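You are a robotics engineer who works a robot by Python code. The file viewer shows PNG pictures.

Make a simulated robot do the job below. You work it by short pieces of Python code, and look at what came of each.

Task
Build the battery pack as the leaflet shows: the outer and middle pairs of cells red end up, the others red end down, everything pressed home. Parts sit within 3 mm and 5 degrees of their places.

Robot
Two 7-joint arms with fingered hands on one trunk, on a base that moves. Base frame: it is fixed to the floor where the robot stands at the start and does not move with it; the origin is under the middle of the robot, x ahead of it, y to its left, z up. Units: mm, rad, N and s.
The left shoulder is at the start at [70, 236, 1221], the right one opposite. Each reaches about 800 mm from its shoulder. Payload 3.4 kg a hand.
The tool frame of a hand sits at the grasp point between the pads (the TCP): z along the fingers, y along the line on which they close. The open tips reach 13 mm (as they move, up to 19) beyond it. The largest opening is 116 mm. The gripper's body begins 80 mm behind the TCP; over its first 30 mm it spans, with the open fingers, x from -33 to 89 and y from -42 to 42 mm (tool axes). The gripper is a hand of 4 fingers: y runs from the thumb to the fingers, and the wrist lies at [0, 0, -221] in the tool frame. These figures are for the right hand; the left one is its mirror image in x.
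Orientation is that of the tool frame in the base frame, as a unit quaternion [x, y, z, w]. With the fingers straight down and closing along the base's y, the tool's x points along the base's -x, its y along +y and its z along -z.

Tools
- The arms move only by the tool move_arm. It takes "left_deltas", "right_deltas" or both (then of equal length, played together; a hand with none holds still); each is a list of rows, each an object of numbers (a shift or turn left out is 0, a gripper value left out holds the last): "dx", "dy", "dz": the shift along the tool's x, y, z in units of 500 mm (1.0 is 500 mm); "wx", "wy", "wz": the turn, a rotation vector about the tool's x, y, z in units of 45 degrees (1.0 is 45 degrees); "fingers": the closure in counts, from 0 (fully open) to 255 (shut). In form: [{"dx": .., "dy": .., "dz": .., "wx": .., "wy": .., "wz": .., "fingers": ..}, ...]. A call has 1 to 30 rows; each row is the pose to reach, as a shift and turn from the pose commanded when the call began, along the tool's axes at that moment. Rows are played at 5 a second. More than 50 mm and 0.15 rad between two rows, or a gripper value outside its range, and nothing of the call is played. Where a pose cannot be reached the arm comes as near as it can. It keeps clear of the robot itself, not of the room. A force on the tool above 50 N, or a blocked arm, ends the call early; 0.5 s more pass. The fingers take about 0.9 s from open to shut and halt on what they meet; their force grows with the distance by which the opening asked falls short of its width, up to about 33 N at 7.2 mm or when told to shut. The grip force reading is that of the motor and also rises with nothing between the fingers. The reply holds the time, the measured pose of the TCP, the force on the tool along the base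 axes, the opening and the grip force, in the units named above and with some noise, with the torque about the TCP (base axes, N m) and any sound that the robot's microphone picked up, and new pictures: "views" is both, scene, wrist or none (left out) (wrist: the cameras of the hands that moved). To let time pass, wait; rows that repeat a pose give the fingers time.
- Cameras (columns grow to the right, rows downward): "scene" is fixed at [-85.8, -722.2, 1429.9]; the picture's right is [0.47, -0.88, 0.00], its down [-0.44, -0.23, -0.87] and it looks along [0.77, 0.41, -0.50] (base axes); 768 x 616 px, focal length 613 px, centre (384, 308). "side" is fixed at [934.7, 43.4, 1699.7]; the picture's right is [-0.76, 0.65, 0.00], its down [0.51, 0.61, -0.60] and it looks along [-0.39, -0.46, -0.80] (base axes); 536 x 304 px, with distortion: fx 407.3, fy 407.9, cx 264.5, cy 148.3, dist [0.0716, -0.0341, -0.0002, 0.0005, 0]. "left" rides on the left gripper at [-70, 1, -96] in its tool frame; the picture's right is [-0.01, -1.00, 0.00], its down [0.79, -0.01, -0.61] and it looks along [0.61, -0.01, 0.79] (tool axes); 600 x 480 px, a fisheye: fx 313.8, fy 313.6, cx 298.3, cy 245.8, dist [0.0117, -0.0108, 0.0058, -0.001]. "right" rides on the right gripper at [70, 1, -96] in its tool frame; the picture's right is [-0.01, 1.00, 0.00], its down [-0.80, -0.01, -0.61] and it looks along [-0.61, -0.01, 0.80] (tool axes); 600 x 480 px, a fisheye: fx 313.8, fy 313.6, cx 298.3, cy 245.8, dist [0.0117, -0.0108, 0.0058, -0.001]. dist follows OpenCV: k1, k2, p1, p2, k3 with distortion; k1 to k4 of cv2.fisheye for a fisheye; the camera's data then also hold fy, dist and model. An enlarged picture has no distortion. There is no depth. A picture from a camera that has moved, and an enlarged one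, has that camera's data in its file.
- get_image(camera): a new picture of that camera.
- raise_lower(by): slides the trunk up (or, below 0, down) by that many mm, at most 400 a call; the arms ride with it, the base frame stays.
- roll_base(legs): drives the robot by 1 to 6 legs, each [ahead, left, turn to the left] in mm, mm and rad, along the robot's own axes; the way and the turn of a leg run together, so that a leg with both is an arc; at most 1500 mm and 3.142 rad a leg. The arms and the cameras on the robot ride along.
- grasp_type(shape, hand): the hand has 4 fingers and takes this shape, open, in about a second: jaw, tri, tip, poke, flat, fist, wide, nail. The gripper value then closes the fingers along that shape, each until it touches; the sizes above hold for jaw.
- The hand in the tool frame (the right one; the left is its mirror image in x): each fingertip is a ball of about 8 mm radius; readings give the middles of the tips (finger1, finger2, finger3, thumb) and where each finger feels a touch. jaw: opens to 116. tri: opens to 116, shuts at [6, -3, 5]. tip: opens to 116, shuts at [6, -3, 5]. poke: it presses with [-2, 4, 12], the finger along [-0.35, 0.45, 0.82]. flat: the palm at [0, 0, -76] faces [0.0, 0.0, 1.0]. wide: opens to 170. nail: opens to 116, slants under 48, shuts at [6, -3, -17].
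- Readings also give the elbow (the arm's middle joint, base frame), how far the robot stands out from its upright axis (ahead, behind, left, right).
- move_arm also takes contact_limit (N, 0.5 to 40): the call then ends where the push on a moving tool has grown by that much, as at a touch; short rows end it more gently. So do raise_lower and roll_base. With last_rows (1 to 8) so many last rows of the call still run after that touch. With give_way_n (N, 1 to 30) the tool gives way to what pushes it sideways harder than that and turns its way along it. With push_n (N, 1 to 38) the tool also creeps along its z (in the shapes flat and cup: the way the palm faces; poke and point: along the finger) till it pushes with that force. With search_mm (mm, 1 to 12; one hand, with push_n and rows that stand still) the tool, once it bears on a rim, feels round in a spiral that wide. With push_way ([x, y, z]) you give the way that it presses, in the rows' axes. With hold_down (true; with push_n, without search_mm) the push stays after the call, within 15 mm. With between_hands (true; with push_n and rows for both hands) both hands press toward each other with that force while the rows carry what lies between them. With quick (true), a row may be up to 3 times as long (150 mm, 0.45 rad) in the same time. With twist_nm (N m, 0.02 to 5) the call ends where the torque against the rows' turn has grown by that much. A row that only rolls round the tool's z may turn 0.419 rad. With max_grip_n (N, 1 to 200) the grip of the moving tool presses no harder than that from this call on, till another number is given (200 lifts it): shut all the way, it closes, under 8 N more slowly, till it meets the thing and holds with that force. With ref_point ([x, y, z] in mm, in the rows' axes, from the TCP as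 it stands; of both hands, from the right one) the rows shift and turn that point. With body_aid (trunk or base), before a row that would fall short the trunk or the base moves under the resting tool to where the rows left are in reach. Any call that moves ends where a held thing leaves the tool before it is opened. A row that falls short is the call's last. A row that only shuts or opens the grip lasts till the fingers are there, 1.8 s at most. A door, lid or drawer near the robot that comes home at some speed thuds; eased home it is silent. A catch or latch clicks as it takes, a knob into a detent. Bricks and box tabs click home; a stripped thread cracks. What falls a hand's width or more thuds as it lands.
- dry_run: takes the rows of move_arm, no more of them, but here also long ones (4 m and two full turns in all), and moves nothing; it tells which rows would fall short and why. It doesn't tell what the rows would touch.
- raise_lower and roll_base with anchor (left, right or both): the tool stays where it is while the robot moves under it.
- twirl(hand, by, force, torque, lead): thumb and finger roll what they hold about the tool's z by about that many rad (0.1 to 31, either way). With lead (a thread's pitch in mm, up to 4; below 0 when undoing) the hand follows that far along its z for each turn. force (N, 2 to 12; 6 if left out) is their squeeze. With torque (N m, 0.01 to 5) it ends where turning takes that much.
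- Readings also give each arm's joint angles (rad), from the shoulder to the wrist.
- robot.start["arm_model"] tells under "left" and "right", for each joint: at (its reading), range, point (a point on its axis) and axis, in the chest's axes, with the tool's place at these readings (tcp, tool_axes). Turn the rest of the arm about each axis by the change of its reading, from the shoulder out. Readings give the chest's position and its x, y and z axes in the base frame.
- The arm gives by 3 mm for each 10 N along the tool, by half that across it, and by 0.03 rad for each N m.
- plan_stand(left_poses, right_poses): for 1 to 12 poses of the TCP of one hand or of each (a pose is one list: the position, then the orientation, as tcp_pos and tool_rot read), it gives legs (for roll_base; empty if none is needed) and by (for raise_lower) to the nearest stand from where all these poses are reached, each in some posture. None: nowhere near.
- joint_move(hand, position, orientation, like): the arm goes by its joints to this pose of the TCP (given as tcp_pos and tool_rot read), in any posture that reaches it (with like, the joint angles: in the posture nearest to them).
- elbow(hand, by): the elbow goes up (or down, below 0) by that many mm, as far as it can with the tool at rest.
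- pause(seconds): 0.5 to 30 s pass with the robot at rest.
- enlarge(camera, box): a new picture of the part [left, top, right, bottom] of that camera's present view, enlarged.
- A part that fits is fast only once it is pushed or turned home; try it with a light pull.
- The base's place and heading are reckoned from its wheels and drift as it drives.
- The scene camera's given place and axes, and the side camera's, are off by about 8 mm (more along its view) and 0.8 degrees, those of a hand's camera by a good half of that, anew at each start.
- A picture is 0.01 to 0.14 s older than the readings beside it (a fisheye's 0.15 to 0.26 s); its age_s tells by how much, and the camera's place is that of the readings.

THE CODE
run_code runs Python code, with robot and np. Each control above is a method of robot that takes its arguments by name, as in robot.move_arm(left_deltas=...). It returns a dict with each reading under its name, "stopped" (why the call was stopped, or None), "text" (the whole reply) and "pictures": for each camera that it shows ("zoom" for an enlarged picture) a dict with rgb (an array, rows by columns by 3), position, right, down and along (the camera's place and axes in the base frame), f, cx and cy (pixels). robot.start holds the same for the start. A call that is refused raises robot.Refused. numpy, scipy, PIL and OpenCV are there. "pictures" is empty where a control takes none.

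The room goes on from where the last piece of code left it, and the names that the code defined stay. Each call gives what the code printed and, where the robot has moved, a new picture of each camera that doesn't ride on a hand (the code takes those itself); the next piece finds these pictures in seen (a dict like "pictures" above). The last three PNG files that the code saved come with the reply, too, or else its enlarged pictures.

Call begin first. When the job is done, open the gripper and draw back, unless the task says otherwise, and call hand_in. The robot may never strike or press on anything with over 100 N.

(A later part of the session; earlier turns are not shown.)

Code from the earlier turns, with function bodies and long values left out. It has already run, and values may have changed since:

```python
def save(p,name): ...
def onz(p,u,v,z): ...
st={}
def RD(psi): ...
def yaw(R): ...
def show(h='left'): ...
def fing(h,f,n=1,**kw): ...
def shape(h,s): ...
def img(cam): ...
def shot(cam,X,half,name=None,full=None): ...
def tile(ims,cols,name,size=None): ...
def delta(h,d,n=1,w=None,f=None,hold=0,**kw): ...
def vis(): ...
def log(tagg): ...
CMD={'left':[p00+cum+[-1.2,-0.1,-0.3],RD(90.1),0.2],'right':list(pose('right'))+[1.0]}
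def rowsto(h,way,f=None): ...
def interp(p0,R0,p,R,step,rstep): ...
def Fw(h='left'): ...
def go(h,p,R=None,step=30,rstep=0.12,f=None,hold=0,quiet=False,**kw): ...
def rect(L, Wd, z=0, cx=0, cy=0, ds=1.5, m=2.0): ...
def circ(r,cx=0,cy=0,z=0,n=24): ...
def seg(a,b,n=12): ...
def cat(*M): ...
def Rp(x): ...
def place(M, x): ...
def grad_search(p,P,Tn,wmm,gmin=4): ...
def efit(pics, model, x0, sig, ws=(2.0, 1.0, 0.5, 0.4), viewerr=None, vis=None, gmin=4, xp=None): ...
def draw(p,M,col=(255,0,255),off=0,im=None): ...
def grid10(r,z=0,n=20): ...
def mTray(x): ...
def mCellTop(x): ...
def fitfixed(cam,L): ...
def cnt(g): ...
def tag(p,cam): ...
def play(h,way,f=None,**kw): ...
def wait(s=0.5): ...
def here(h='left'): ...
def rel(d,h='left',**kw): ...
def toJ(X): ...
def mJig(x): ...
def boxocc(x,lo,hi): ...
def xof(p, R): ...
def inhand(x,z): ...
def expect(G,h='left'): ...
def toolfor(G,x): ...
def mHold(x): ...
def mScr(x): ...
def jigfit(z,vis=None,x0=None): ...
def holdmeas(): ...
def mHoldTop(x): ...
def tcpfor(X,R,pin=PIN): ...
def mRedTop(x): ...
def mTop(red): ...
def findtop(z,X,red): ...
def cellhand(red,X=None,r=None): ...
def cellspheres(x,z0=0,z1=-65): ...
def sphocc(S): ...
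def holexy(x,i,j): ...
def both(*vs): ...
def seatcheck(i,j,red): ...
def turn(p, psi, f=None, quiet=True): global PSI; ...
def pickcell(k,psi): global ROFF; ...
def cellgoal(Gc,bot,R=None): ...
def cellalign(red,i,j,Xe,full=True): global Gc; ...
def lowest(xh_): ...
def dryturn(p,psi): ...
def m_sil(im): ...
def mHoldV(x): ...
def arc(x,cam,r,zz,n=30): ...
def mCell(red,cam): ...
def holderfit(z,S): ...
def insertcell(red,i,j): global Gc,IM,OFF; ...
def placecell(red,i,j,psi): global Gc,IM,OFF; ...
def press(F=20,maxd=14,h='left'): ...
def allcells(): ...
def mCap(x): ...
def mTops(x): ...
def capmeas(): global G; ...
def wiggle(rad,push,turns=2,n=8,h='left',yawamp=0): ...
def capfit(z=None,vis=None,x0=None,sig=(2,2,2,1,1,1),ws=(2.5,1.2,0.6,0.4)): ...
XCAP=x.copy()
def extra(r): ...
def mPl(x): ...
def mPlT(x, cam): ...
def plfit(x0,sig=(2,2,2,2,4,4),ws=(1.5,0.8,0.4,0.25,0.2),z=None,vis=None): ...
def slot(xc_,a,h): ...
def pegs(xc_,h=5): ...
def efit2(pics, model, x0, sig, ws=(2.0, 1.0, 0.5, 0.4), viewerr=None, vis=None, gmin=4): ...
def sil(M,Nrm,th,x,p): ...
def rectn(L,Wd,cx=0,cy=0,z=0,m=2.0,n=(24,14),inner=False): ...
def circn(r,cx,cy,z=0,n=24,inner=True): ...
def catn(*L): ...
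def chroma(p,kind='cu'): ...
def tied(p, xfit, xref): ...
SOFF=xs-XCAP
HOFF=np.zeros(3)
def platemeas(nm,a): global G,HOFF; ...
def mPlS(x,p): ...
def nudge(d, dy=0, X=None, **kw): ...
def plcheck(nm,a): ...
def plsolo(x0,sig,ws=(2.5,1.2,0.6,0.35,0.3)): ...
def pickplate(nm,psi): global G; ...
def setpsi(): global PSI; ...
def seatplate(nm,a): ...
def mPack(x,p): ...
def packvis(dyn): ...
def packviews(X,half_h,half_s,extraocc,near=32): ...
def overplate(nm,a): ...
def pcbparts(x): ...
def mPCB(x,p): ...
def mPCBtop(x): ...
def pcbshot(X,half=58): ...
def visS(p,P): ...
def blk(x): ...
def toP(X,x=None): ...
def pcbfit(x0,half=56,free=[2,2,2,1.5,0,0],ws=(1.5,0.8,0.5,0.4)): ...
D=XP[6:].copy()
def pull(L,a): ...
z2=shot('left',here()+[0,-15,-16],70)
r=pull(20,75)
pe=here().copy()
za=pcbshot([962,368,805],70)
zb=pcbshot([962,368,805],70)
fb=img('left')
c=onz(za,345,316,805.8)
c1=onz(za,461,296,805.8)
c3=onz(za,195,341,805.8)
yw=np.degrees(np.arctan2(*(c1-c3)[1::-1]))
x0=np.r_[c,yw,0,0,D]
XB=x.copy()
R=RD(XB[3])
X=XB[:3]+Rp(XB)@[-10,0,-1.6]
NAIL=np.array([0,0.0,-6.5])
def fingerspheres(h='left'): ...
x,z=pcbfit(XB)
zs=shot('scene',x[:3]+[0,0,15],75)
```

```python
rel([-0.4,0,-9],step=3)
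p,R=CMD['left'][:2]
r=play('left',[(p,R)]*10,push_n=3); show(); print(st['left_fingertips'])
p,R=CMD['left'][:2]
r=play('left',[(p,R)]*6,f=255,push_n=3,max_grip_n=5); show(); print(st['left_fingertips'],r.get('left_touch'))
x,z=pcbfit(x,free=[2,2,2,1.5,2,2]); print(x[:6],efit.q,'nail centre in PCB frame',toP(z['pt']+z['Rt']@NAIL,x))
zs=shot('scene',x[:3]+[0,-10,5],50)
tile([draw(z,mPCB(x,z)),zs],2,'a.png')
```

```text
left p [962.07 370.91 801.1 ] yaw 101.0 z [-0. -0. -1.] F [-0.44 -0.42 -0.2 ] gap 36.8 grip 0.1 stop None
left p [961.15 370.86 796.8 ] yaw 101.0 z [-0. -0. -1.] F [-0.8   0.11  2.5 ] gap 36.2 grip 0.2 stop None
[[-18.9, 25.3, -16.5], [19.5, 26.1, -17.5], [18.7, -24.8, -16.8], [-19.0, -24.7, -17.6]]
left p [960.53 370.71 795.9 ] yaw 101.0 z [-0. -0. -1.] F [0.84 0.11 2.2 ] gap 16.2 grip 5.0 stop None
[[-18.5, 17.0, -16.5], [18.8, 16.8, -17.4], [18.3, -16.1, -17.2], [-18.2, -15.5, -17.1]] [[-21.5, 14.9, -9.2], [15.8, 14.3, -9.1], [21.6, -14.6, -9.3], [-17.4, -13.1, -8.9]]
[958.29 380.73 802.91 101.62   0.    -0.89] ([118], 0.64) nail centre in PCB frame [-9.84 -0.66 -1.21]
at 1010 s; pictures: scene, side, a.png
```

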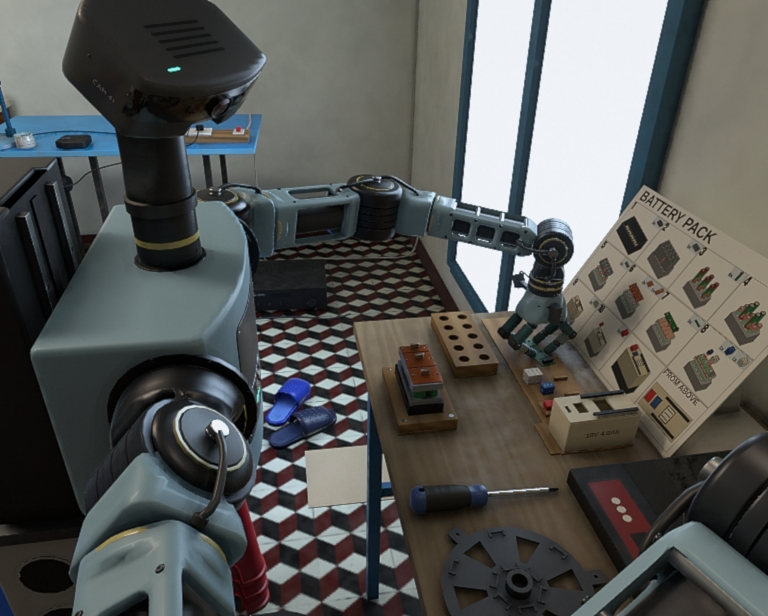

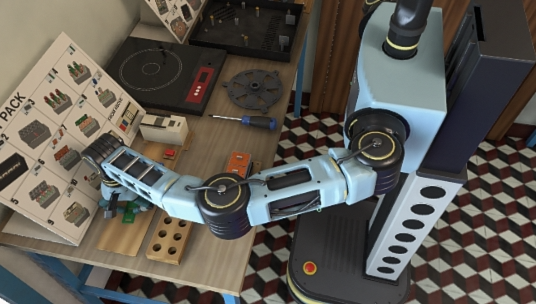

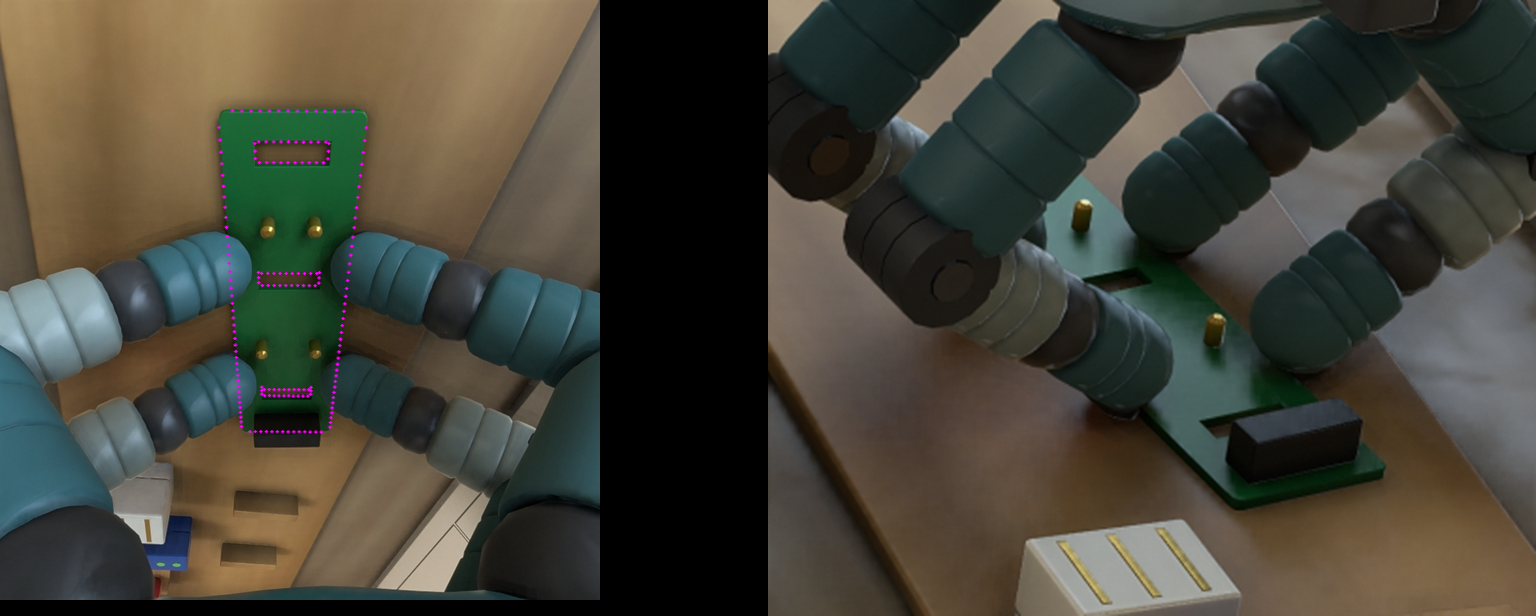

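```python
G=inhand(x,z)
r=rel([0,0,8],step=8); wait(); print(st['left_fingertips'],r.get('left_touch'))
x0=np.r_[expect(G),D]
x,z=pcbfit(x0,free=[2,2,2,1.5,2,2]); g=toP(z['pt']+z['Rt']@NAIL,x); print(x[:6],efit.q,'nail centre in PCB frame',g)
zs=shot('scene',x[:3]+[0,-10,5],50)
tile([draw(z,mPCB(x,z)),zs],2,'a.png')
```

```text
left p [960.79 370.89 802.7 ] yaw 101.0 z [-0. -0. -1.] F [-0.76 -0.17  0.1 ] gap 16.2 grip 5.6 stop None
[[-18.5, 17.0, -16.5], [18.8, 16.8, -17.4], [18.3, -16.1, -17.2], [-18.2, -15.5, -17.1]] [[-21.5, 15.1, -8.4], [16.0, 13.8, -8.3], [21.1, -14.1, -7.7], [-17.4, -13.0, -8.8]]
[958.15 380.84 811.17 101.55   0.48  -0.85] ([119], 0.55) nail centre in PCB frame [-9.99 -0.77 -1.39]
at 1011 s; pictures: scene, side, a.png
```

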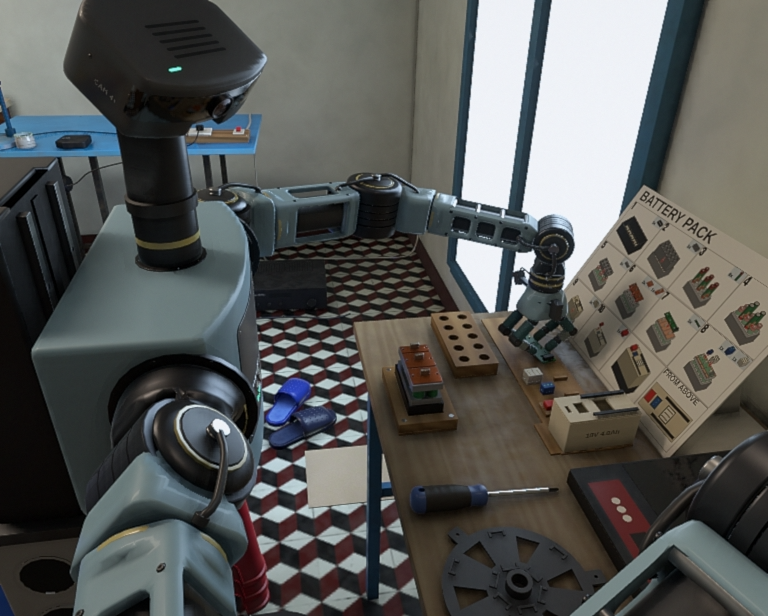

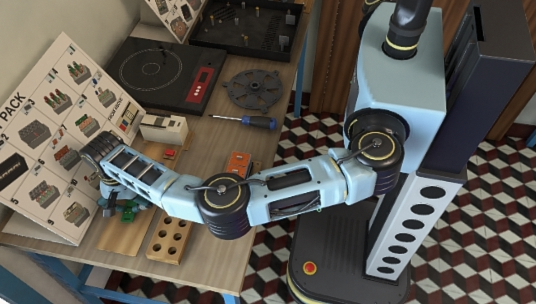

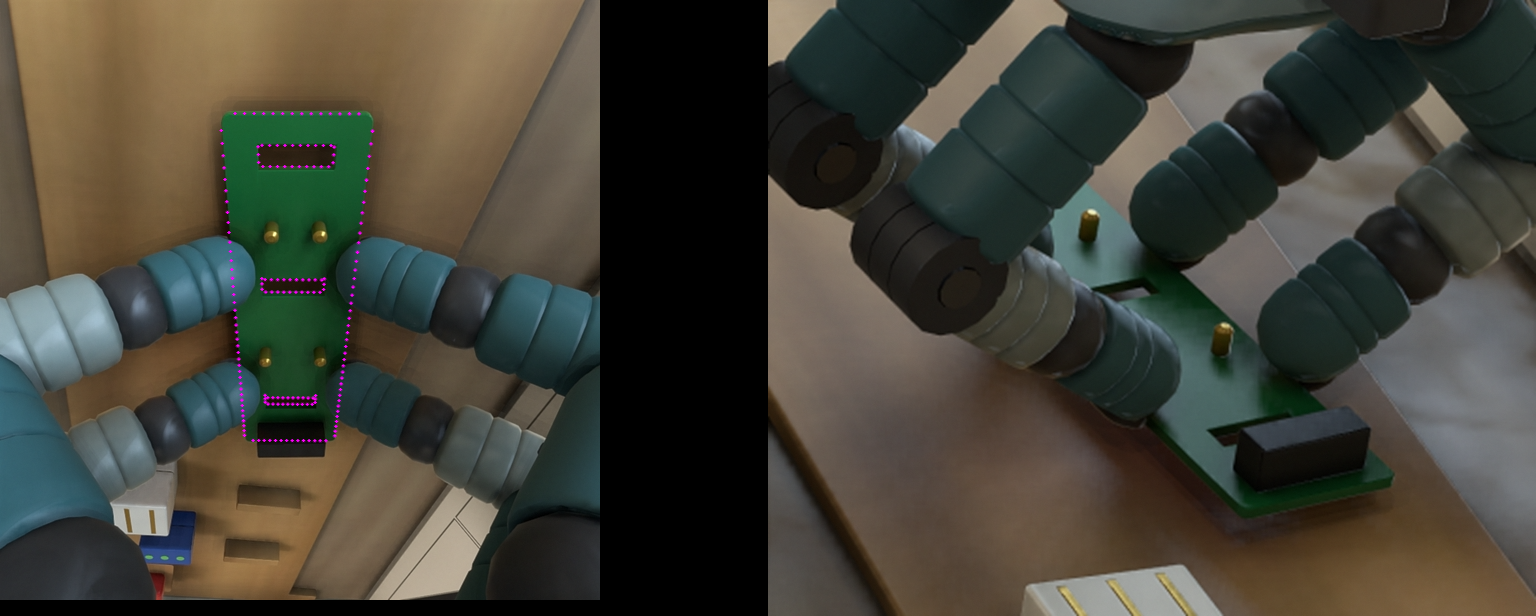

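```python
G=inhand(x,z)
def pslot(xc_,a,h): return np.r_[xc_[:3]+Rp(xc_)@[a,0,h],xc_[3],0,0]
tg=pslot(XCAP,10,3.6+9+22); tg[:3]+=HOFF; p,R=toolfor(G,tg); R=RD(yaw(R)); p=tg[:3]-R@G[0]; print(p,yaw(R))
r=go('left',here()+[-10,-5,50],step=7,quiet=True); assert not r['stopped']
r=go('left',[830,290,p[2]+3],R,step=9,rstep=0.02,quiet=True); assert not r['stopped']
r=go('left',p+[0,0,3],R,step=9,quiet=True); assert not r['stopped']
r=go('left',p,R,step=2); setpsi(); wait()
def pcbocc(xe): return boxocc(xe[:6],[-59,-15,-2.6],[39,15,1])
xe=np.r_[expect(G),D]; xe[:3]-=HOFF
zh,zs,xc_,q=packviews(xe[:3]+[0,-8,0],58,62,[pcbocc(xe),blk(xe)]); print(xc_[:4]-XCAP[:4],q)
tile(packviews.dbg,2,'a.png'); tile([draw(p_,mPCB(xe,p_)) for p_ in(zh,zs)],2,'b.png')
```

```text
[723.31 256.12 901.44] 90.58731002732087
left p [723.64 255.64 902.4 ] yaw 90.8 z [ 0.  0. -1.] F [ 0.15 -0.62  0.1 ] gap 16.2 grip 5.3 stop None
[-0.56 -0.21  0.58  0.15] (([87], 0.74), ([163], 0.56))
at 1021 s; pictures: scene, side, a.png, b.png
```

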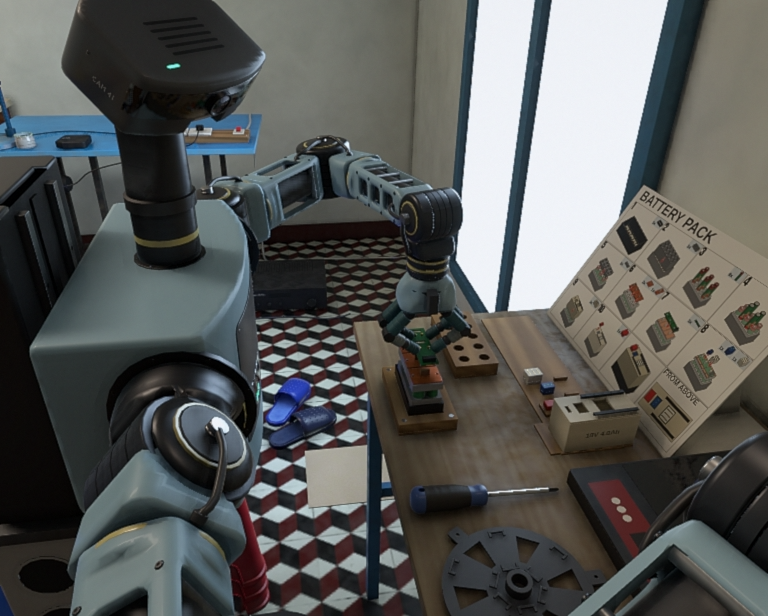

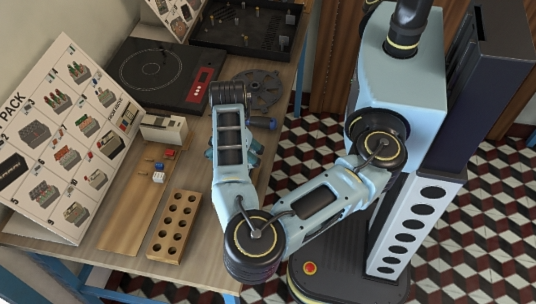

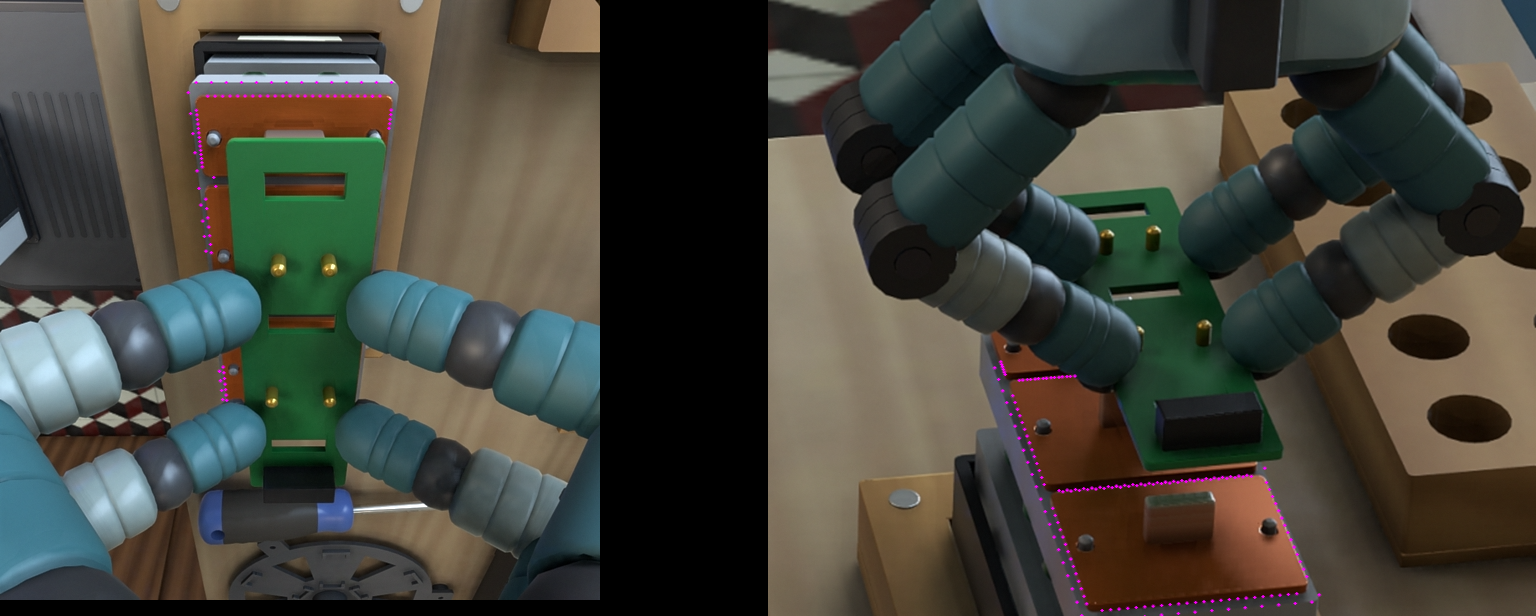

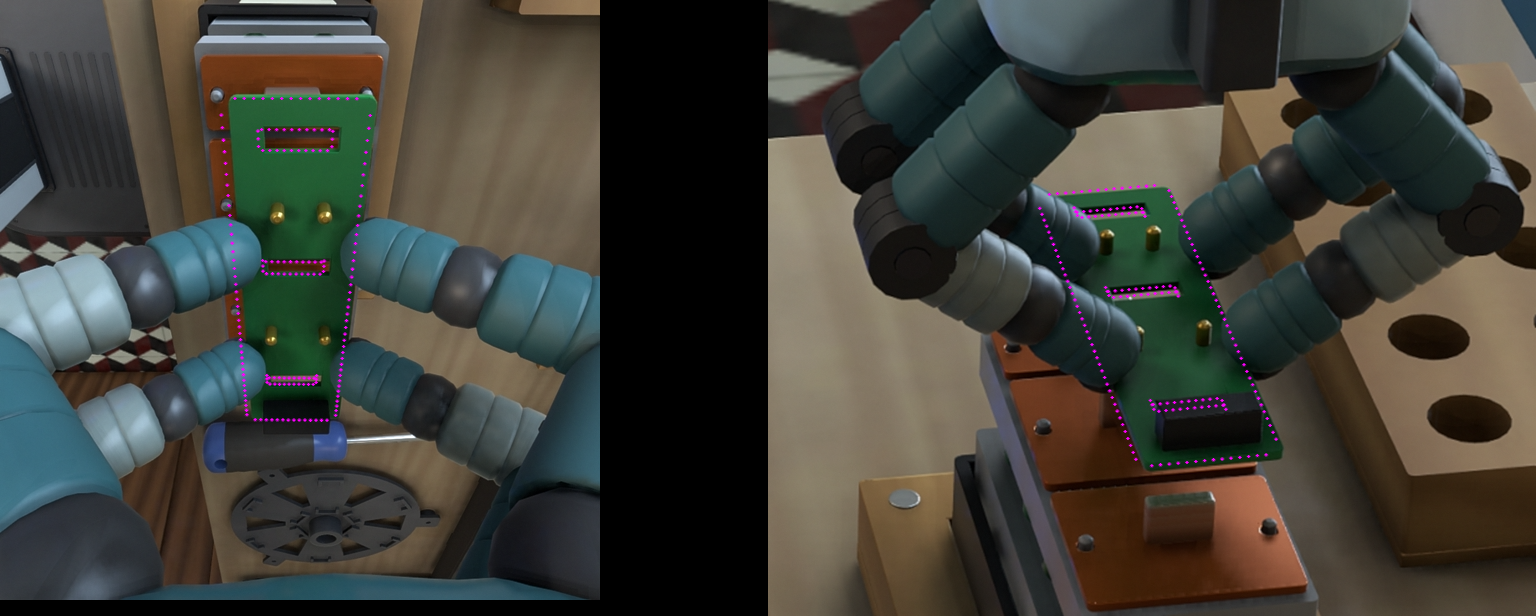

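```python
def mTabs(xc_,h=11): return place(cat(*[rectn(3.7,13,cx=a,z=h,m=0,n=(5,14))[0] for a in(40,10,-30)]),xc_)
def pcbmeas():
    global G,HOFF
    xe=np.r_[expect(G),D]; xe[:3]-=HOFF
    zh,zs,xc_,q=packviews(xe[:3]+[0,-8,0],56,58,[pcbocc(xe),blk(xe)])
    HOFF=xc_[:3]-XCAP[:3]; xe=np.r_[expect(G),D]; xe[:3]-=HOFF
    S=[(c-HOFF,r) for c,r in fingerspheres()]
    x=efit2([chroma(zh,'green'),chroma(zs,'green')],mPCB,xe,[1.5,1.5,1.5,1.5,2,3]+[0]*6,ws=(1.5,0.8,0.45,0.3),vis=both(sphocc(S),blk(xe)),gmin=2)
    xw=x.copy(); xw[:3]+=HOFF; G=(CMD['left'][1].T@(xw[:3]-here()),CMD['left'][1].T@Rp(xw))
    tg=pslot(XCAP,10,3.6); e=tg[:3]-x[:3]; dy=(tg[3]-x[3]+90)%180-90
    print('err',e,'dyaw %.2f'%dy,'tilt',x[4:6],efit.q,q,'HOFF',HOFF)
    ims=[draw(p,mTabs(XCAP),(0,255,255),im=draw(p,mPCB(x,p))) for p in(zh,zs)]
    return x,e,dy,ims,(zh,zs)
x,e,dy,ims,_=pcbmeas(); x,e,dy,ims,_=pcbmeas(); tile(ims,2,'a.png')
nudge([e[0],e[1],e[2]+9+10],dy if abs(dy)>0.55 else 0,x[:3]+HOFF,step=3); wait()
x,e,dy,ims,_=pcbmeas(); tile(ims,2,'b.png')
```

```text
err [ -1.21  -0.05 -29.93] dyaw 0.07 tilt [ 0.68 -0.87] ([117, 75], 0.41) (([87], 0.75), ([136], 0.45)) HOFF [-0.56 -0.21  0.62]
err [ -1.18  -0.04 -29.95] dyaw 0.19 tilt [ 0.69 -0.92] ([115, 73], 0.44) (([84], 0.81), ([136], 0.48)) HOFF [-0.58 -0.23  0.59]
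err [ -0.25   0.27 -19.68] dyaw 0.26 tilt [ 0.95 -0.9 ] ([113, 74], 0.44) (([106], 0.79), ([87], 0.7)) HOFF [-0.81  0.15  0.2 ]
at 1023 s; pictures: scene, side, a.png, b.png
```

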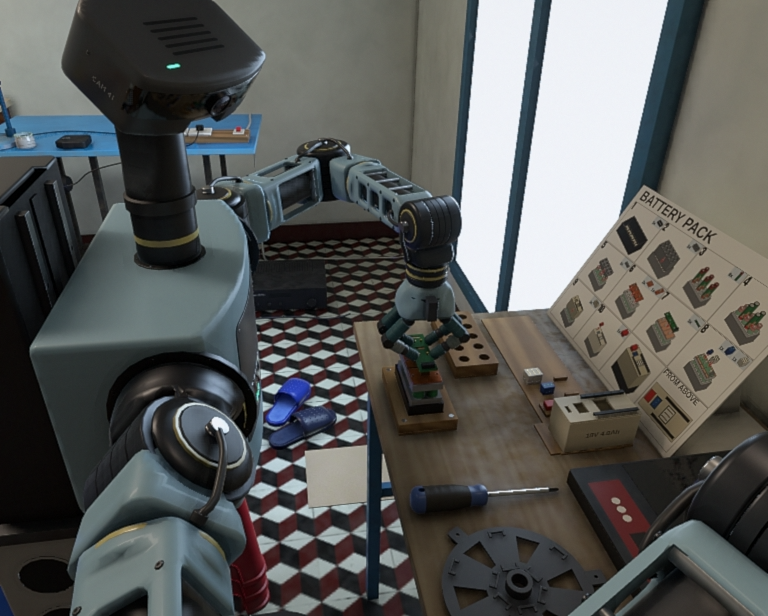

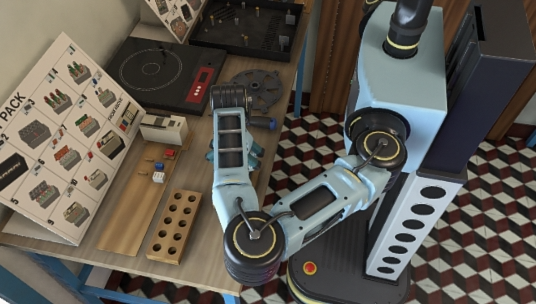

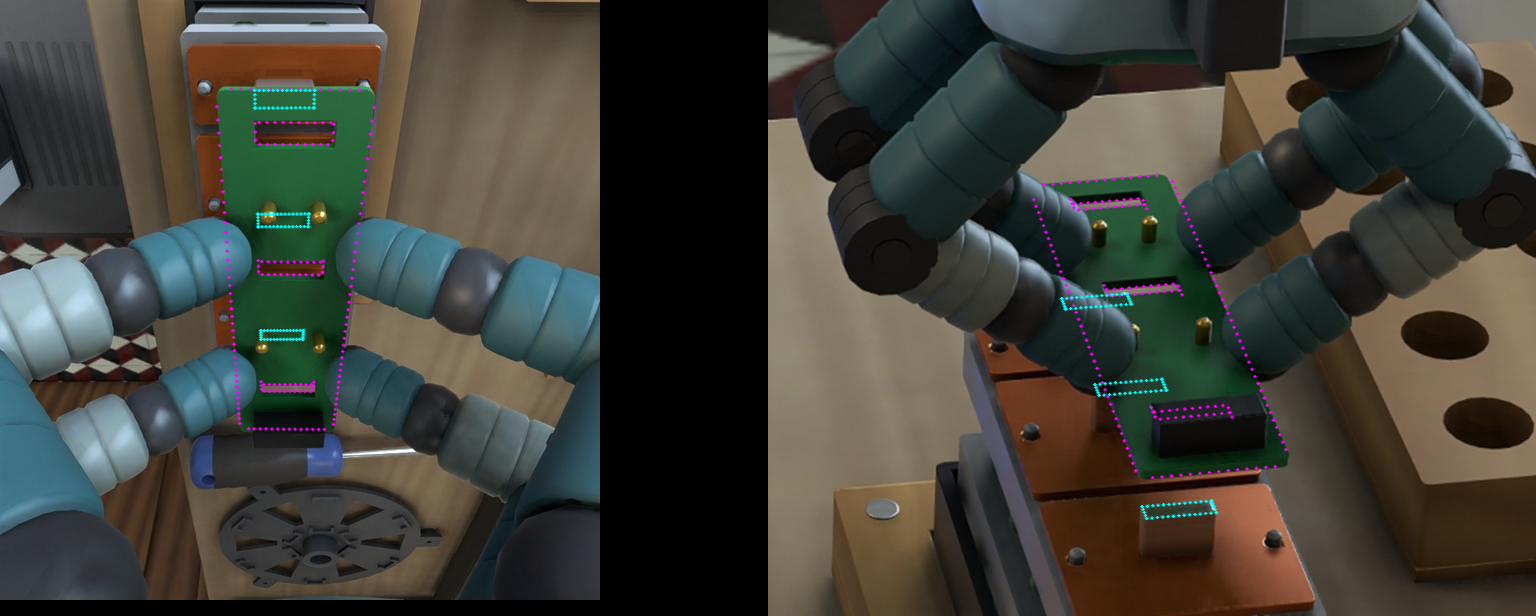

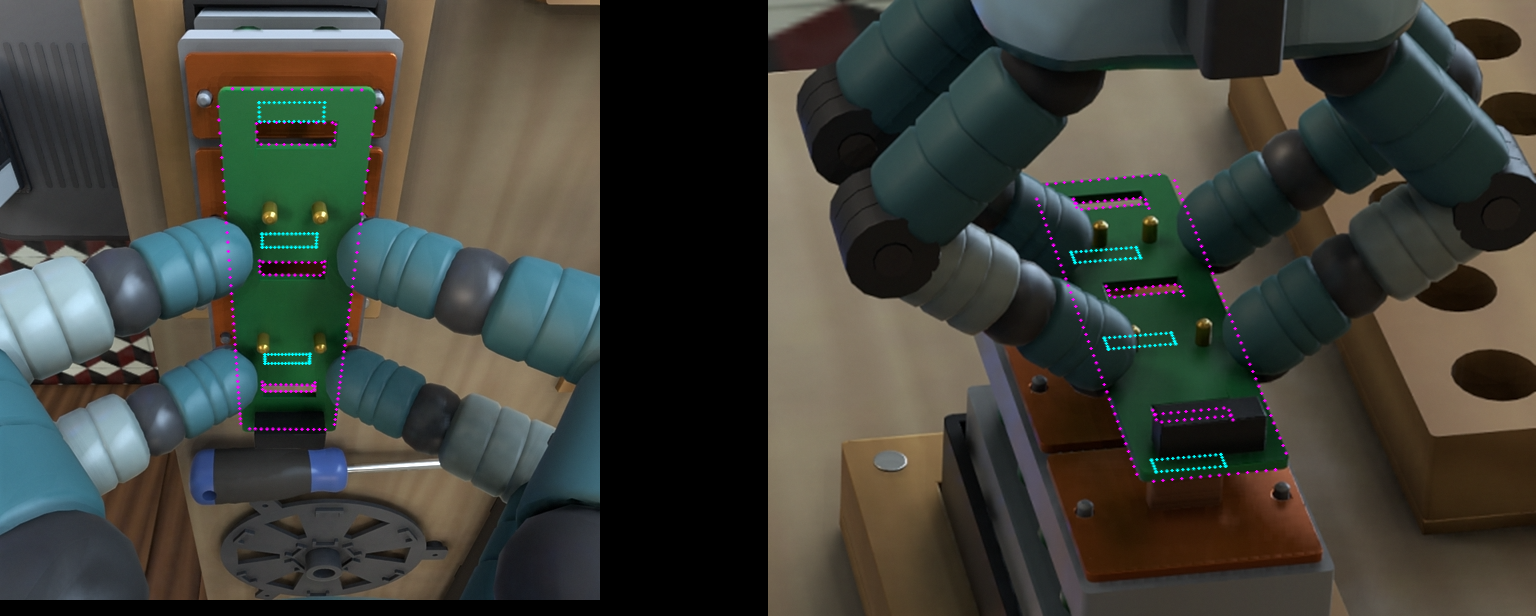

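```python
nudge([e[0],e[1],e[2]+9+2.0],0,step=2); wait()
x,e,dy,ims,(zh,zs)=pcbmeas(); tile(ims,2,'a.png')
def slotzooms():
    f=img('left'); o=[]
    for a in(40,10,-30):
        X=pslot(XCAP,a,12)[:3]+HOFF; o.append(shot('left',X,14,full=f))
    return o
sz=slotzooms(); tile(sz,3,'b.png',0.85)
```

```text
err [  0.01  -0.44 -11.05] dyaw 0.07 tilt [ 1.08 -0.99] ([112, 78], 0.43) (([89], 0.82), ([84], 0.6)) HOFF [-0.71 -0.14  0.1 ]
at 1025 s; pictures: scene, side, a.png, b.png
```

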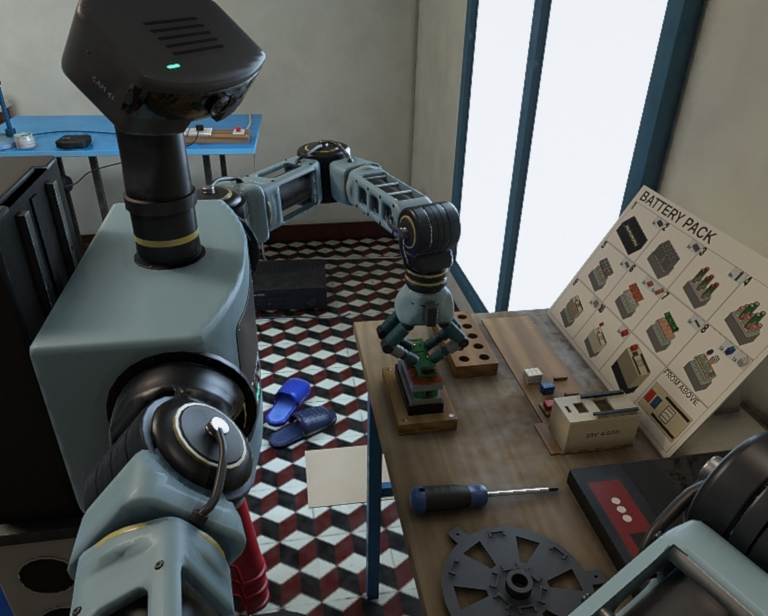

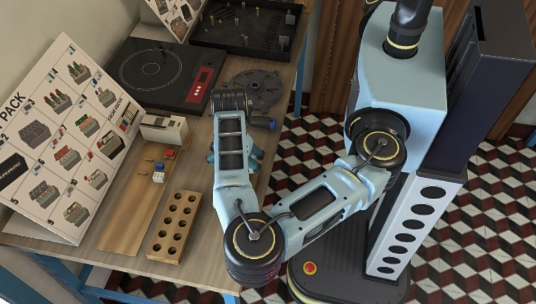

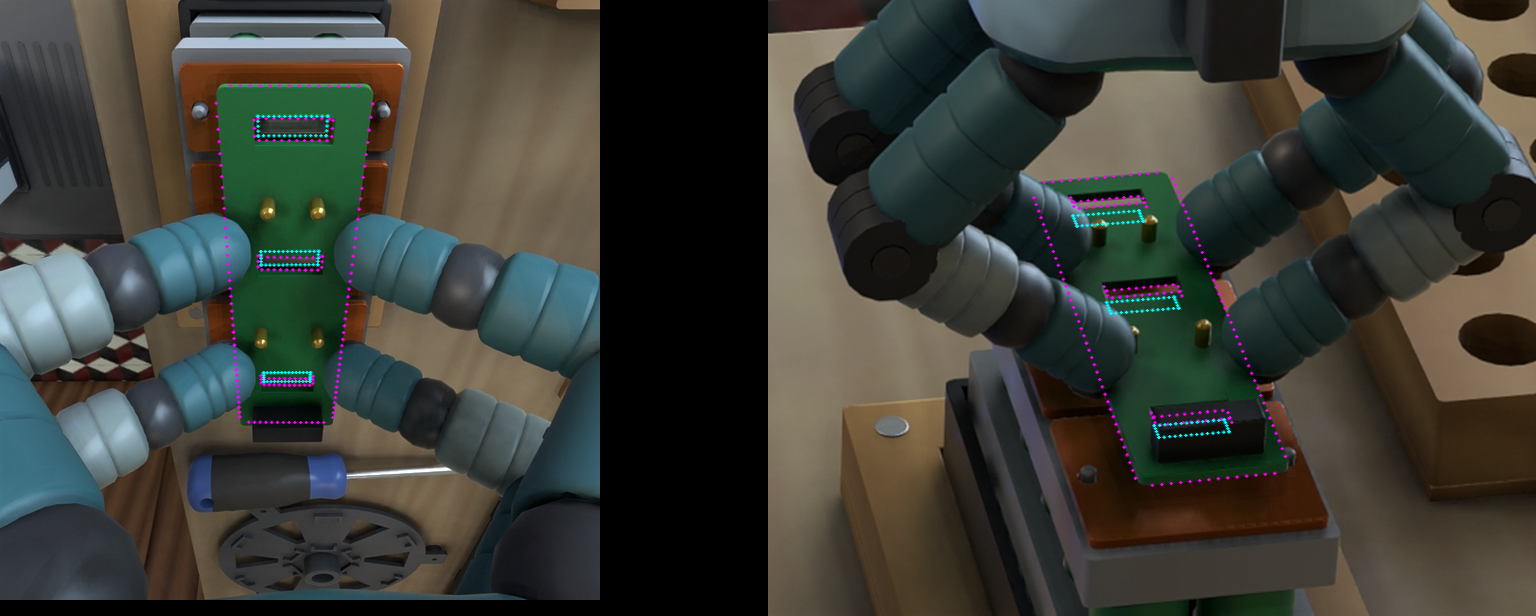

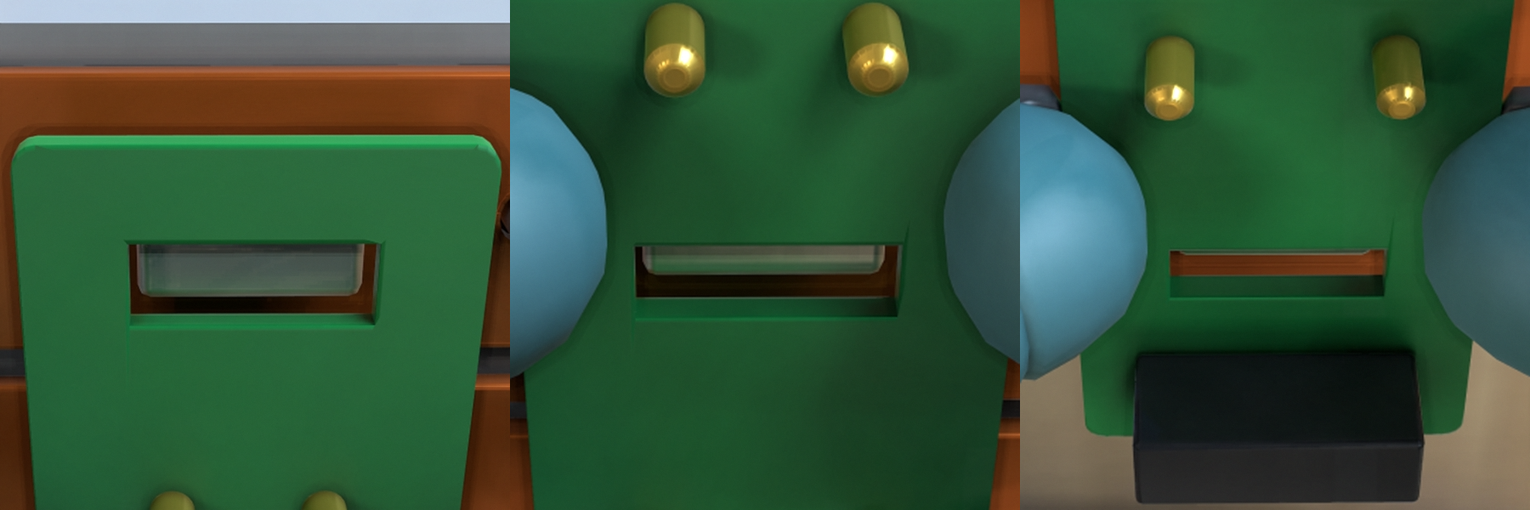

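```python
r=rel([0,-0.1,-5],step=1,contact_limit=2.0); wait()
x,e,dy,ims,(zh,zs)=pcbmeas()
if not r['stopped']:
    r=rel([0,0,-8],step=1,contact_limit=3.5); wait()
    x,e,dy,ims,(zh,zs)=pcbmeas()
tile([zh,zs],2,'a.png'); sz=slotzooms(); tile(sz,3,'b.png',0.85)
```

```text
left p [721.77 255.17 877.8 ] yaw 90.8 z [ 0.  0. -1.] F [-0.32 -0.26  0.4 ] gap 16.5 grip 5.0 stop None
err [-0.82  0.4  -4.96] dyaw 0.14 tilt [ 0.24 -0.82] ([94, 42], 0.49) (([96], 0.76), ([90], 0.71)) HOFF [-1.52  0.66  1.31]
left p [722.17 255.37 870.5 ] yaw 90.8 z [ 0.  0. -1.] F [-0.06 -0.08  2.6 ] gap 16.5 grip 5.4 stop None
err [-0.38  0.29  1.4 ] dyaw -0.94 tilt [ 0.58 -0.92] ([93, 65], 0.39) (([115], 0.57), ([63], 0.68)) HOFF [-0.66  0.61 -0.11]
at 1030 s; pictures: scene, side, a.png, b.png
```

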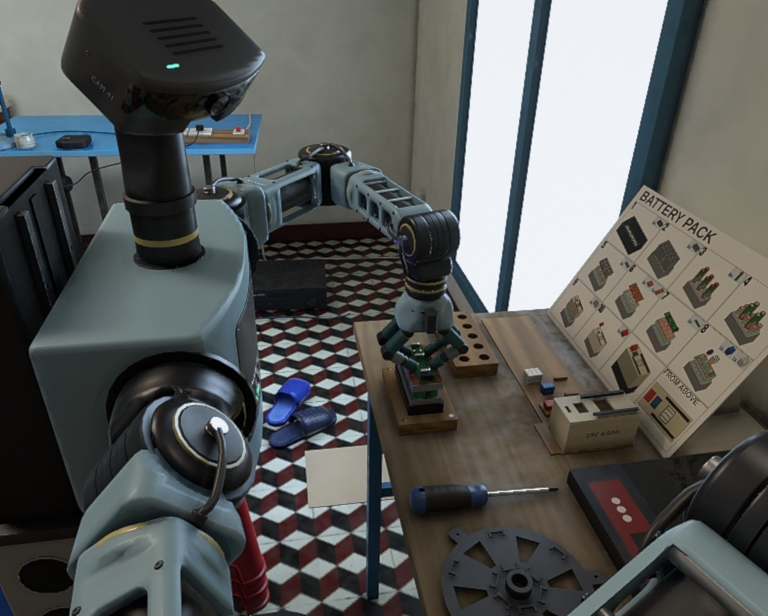

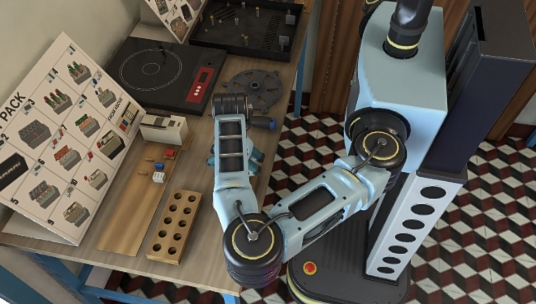

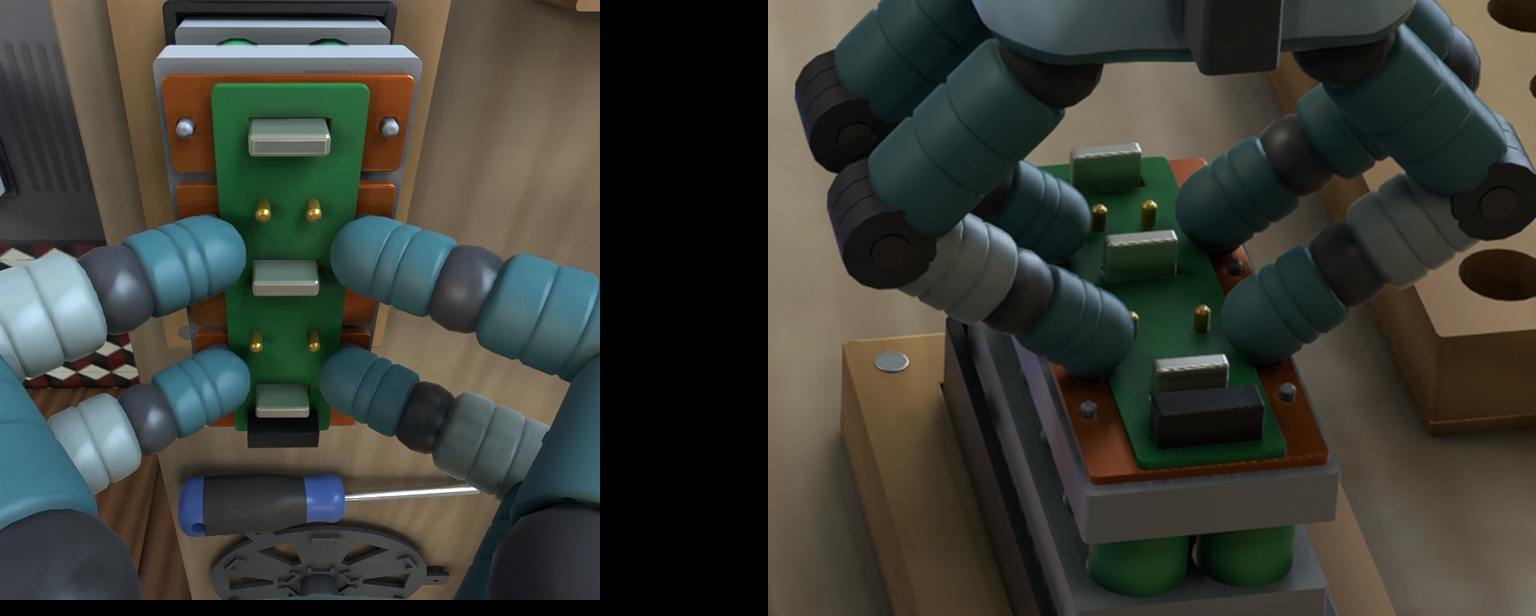

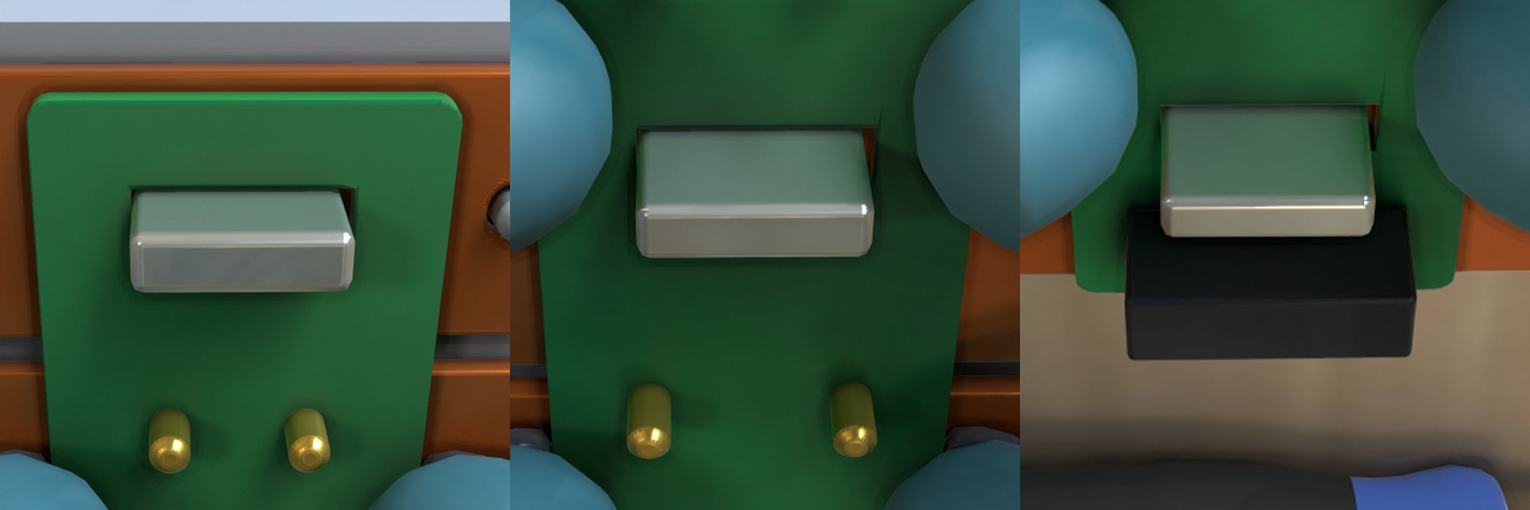

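```python
r=fing('left',cnt(24),max_grip_n=200); show()
rel([0,0,8],step=2,quiet=True); wait()
fing('left',cnt(10)); wait(); print(st['left_finger_gap'],st['left_fingertips'])
press(12,maxd=10)
wait(); f=img('left')
zh=shot('left',pslot(XCAP,5,4)[:3],56,full=f); zs=shot('scene',pslot(XCAP,0,4)[:3],50); tile([zh,zs],2,'a.png')
```

```text
left p [721.58 253.93 870.2 ] yaw 90.8 z [ 0.  0. -1.] F [-0.03 -0.86  0.2 ] gap 23.3 grip 0.0 stop None
9.1 [[-19.4, 12.8, -16.5], [19.2, 13.2, -17.0], [18.4, -12.7, -17.6], [-19.1, -13.2, -16.6]]
   >> stopped in row 7 (left hand): the force on the tool changed by as much as was asked; the commanded pose now lies on the row's line, as far along as th
  touch at 872.1 [(np.float64(0.1), 3.3), (np.float64(-0.1), 8.4), (np.float64(-0.1), 11.9), (np.float64(-1.3), 15.3)]
at 1042 s; pictures: scene, side, a.png
```

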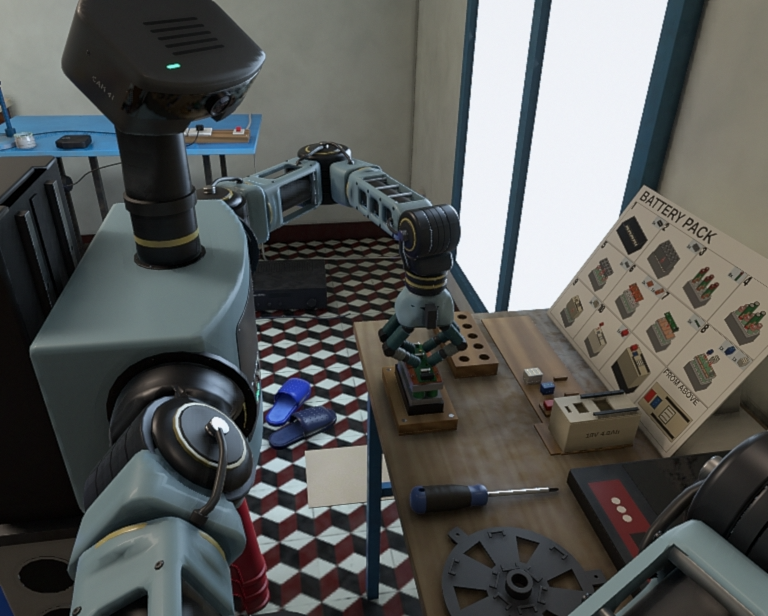

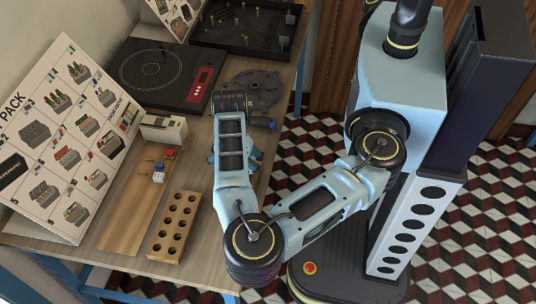

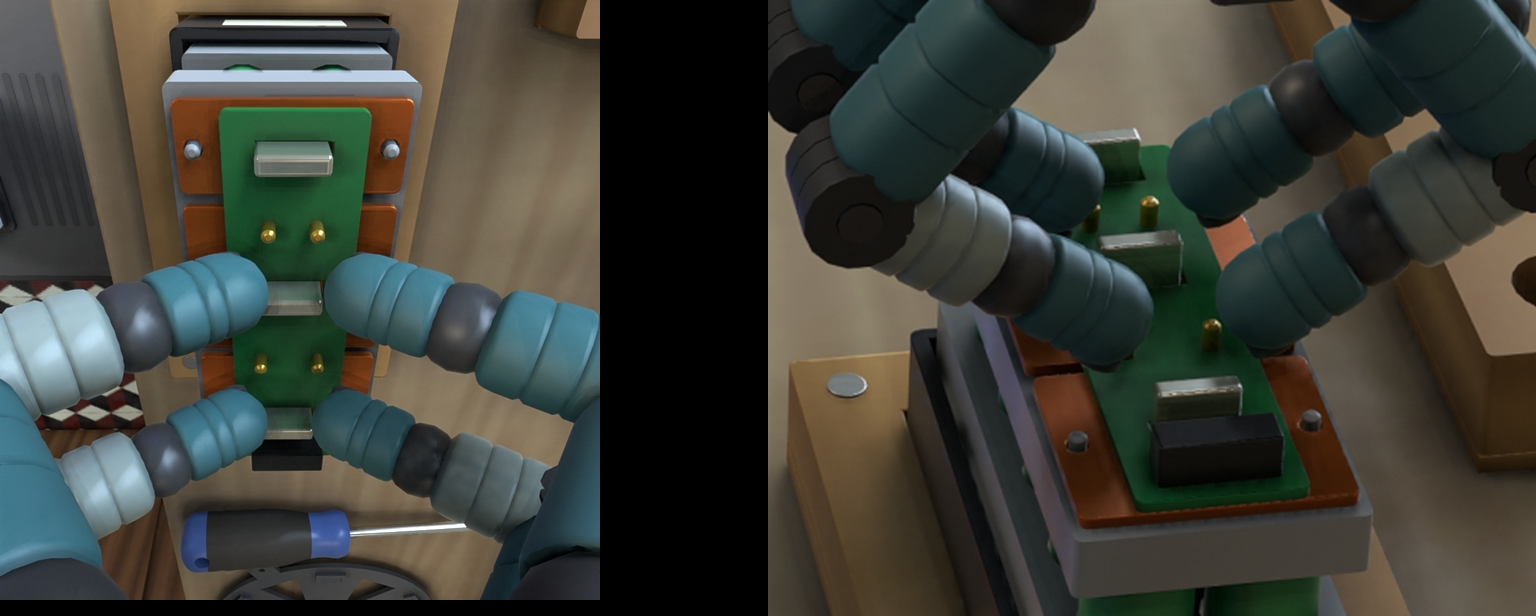

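```python
press(21,maxd=10)
rel([0,0,25],step=5,quiet=True); shape('left','jaw'); 
go('left',[722,250,925],f=cnt(70),step=8,quiet=True); wait()
za=shot('scene',pslot(XCAP,-40,3)[:3]+SOFF[:3],22); zb=shot('scene',pslot(XCAP,30,3)[:3]+SOFF[:3],26)
tile([za,zb],2,'a.png')
turn([735,256,915],180,f=cnt(100)); wait()
zc=shot('left',pslot(XCAP,0,3)[:3],58,'b.png')
```

```text
>> stopped in row 7 (left hand): the force on the tool changed by as much as was asked; the commanded pose now lies on the row's line, as far along as th
  touch at 870.9 [(np.float64(1.3), 3.0), (np.float64(1.2), 6.0), (np.float64(1.1), 11.0), (np.float64(1.1), 14.5), (np.float64(1.1), 17.4), (np.float64(1.0), 22.4)]
at 1058 s; pictures: scene, side, a.png, b.png
```

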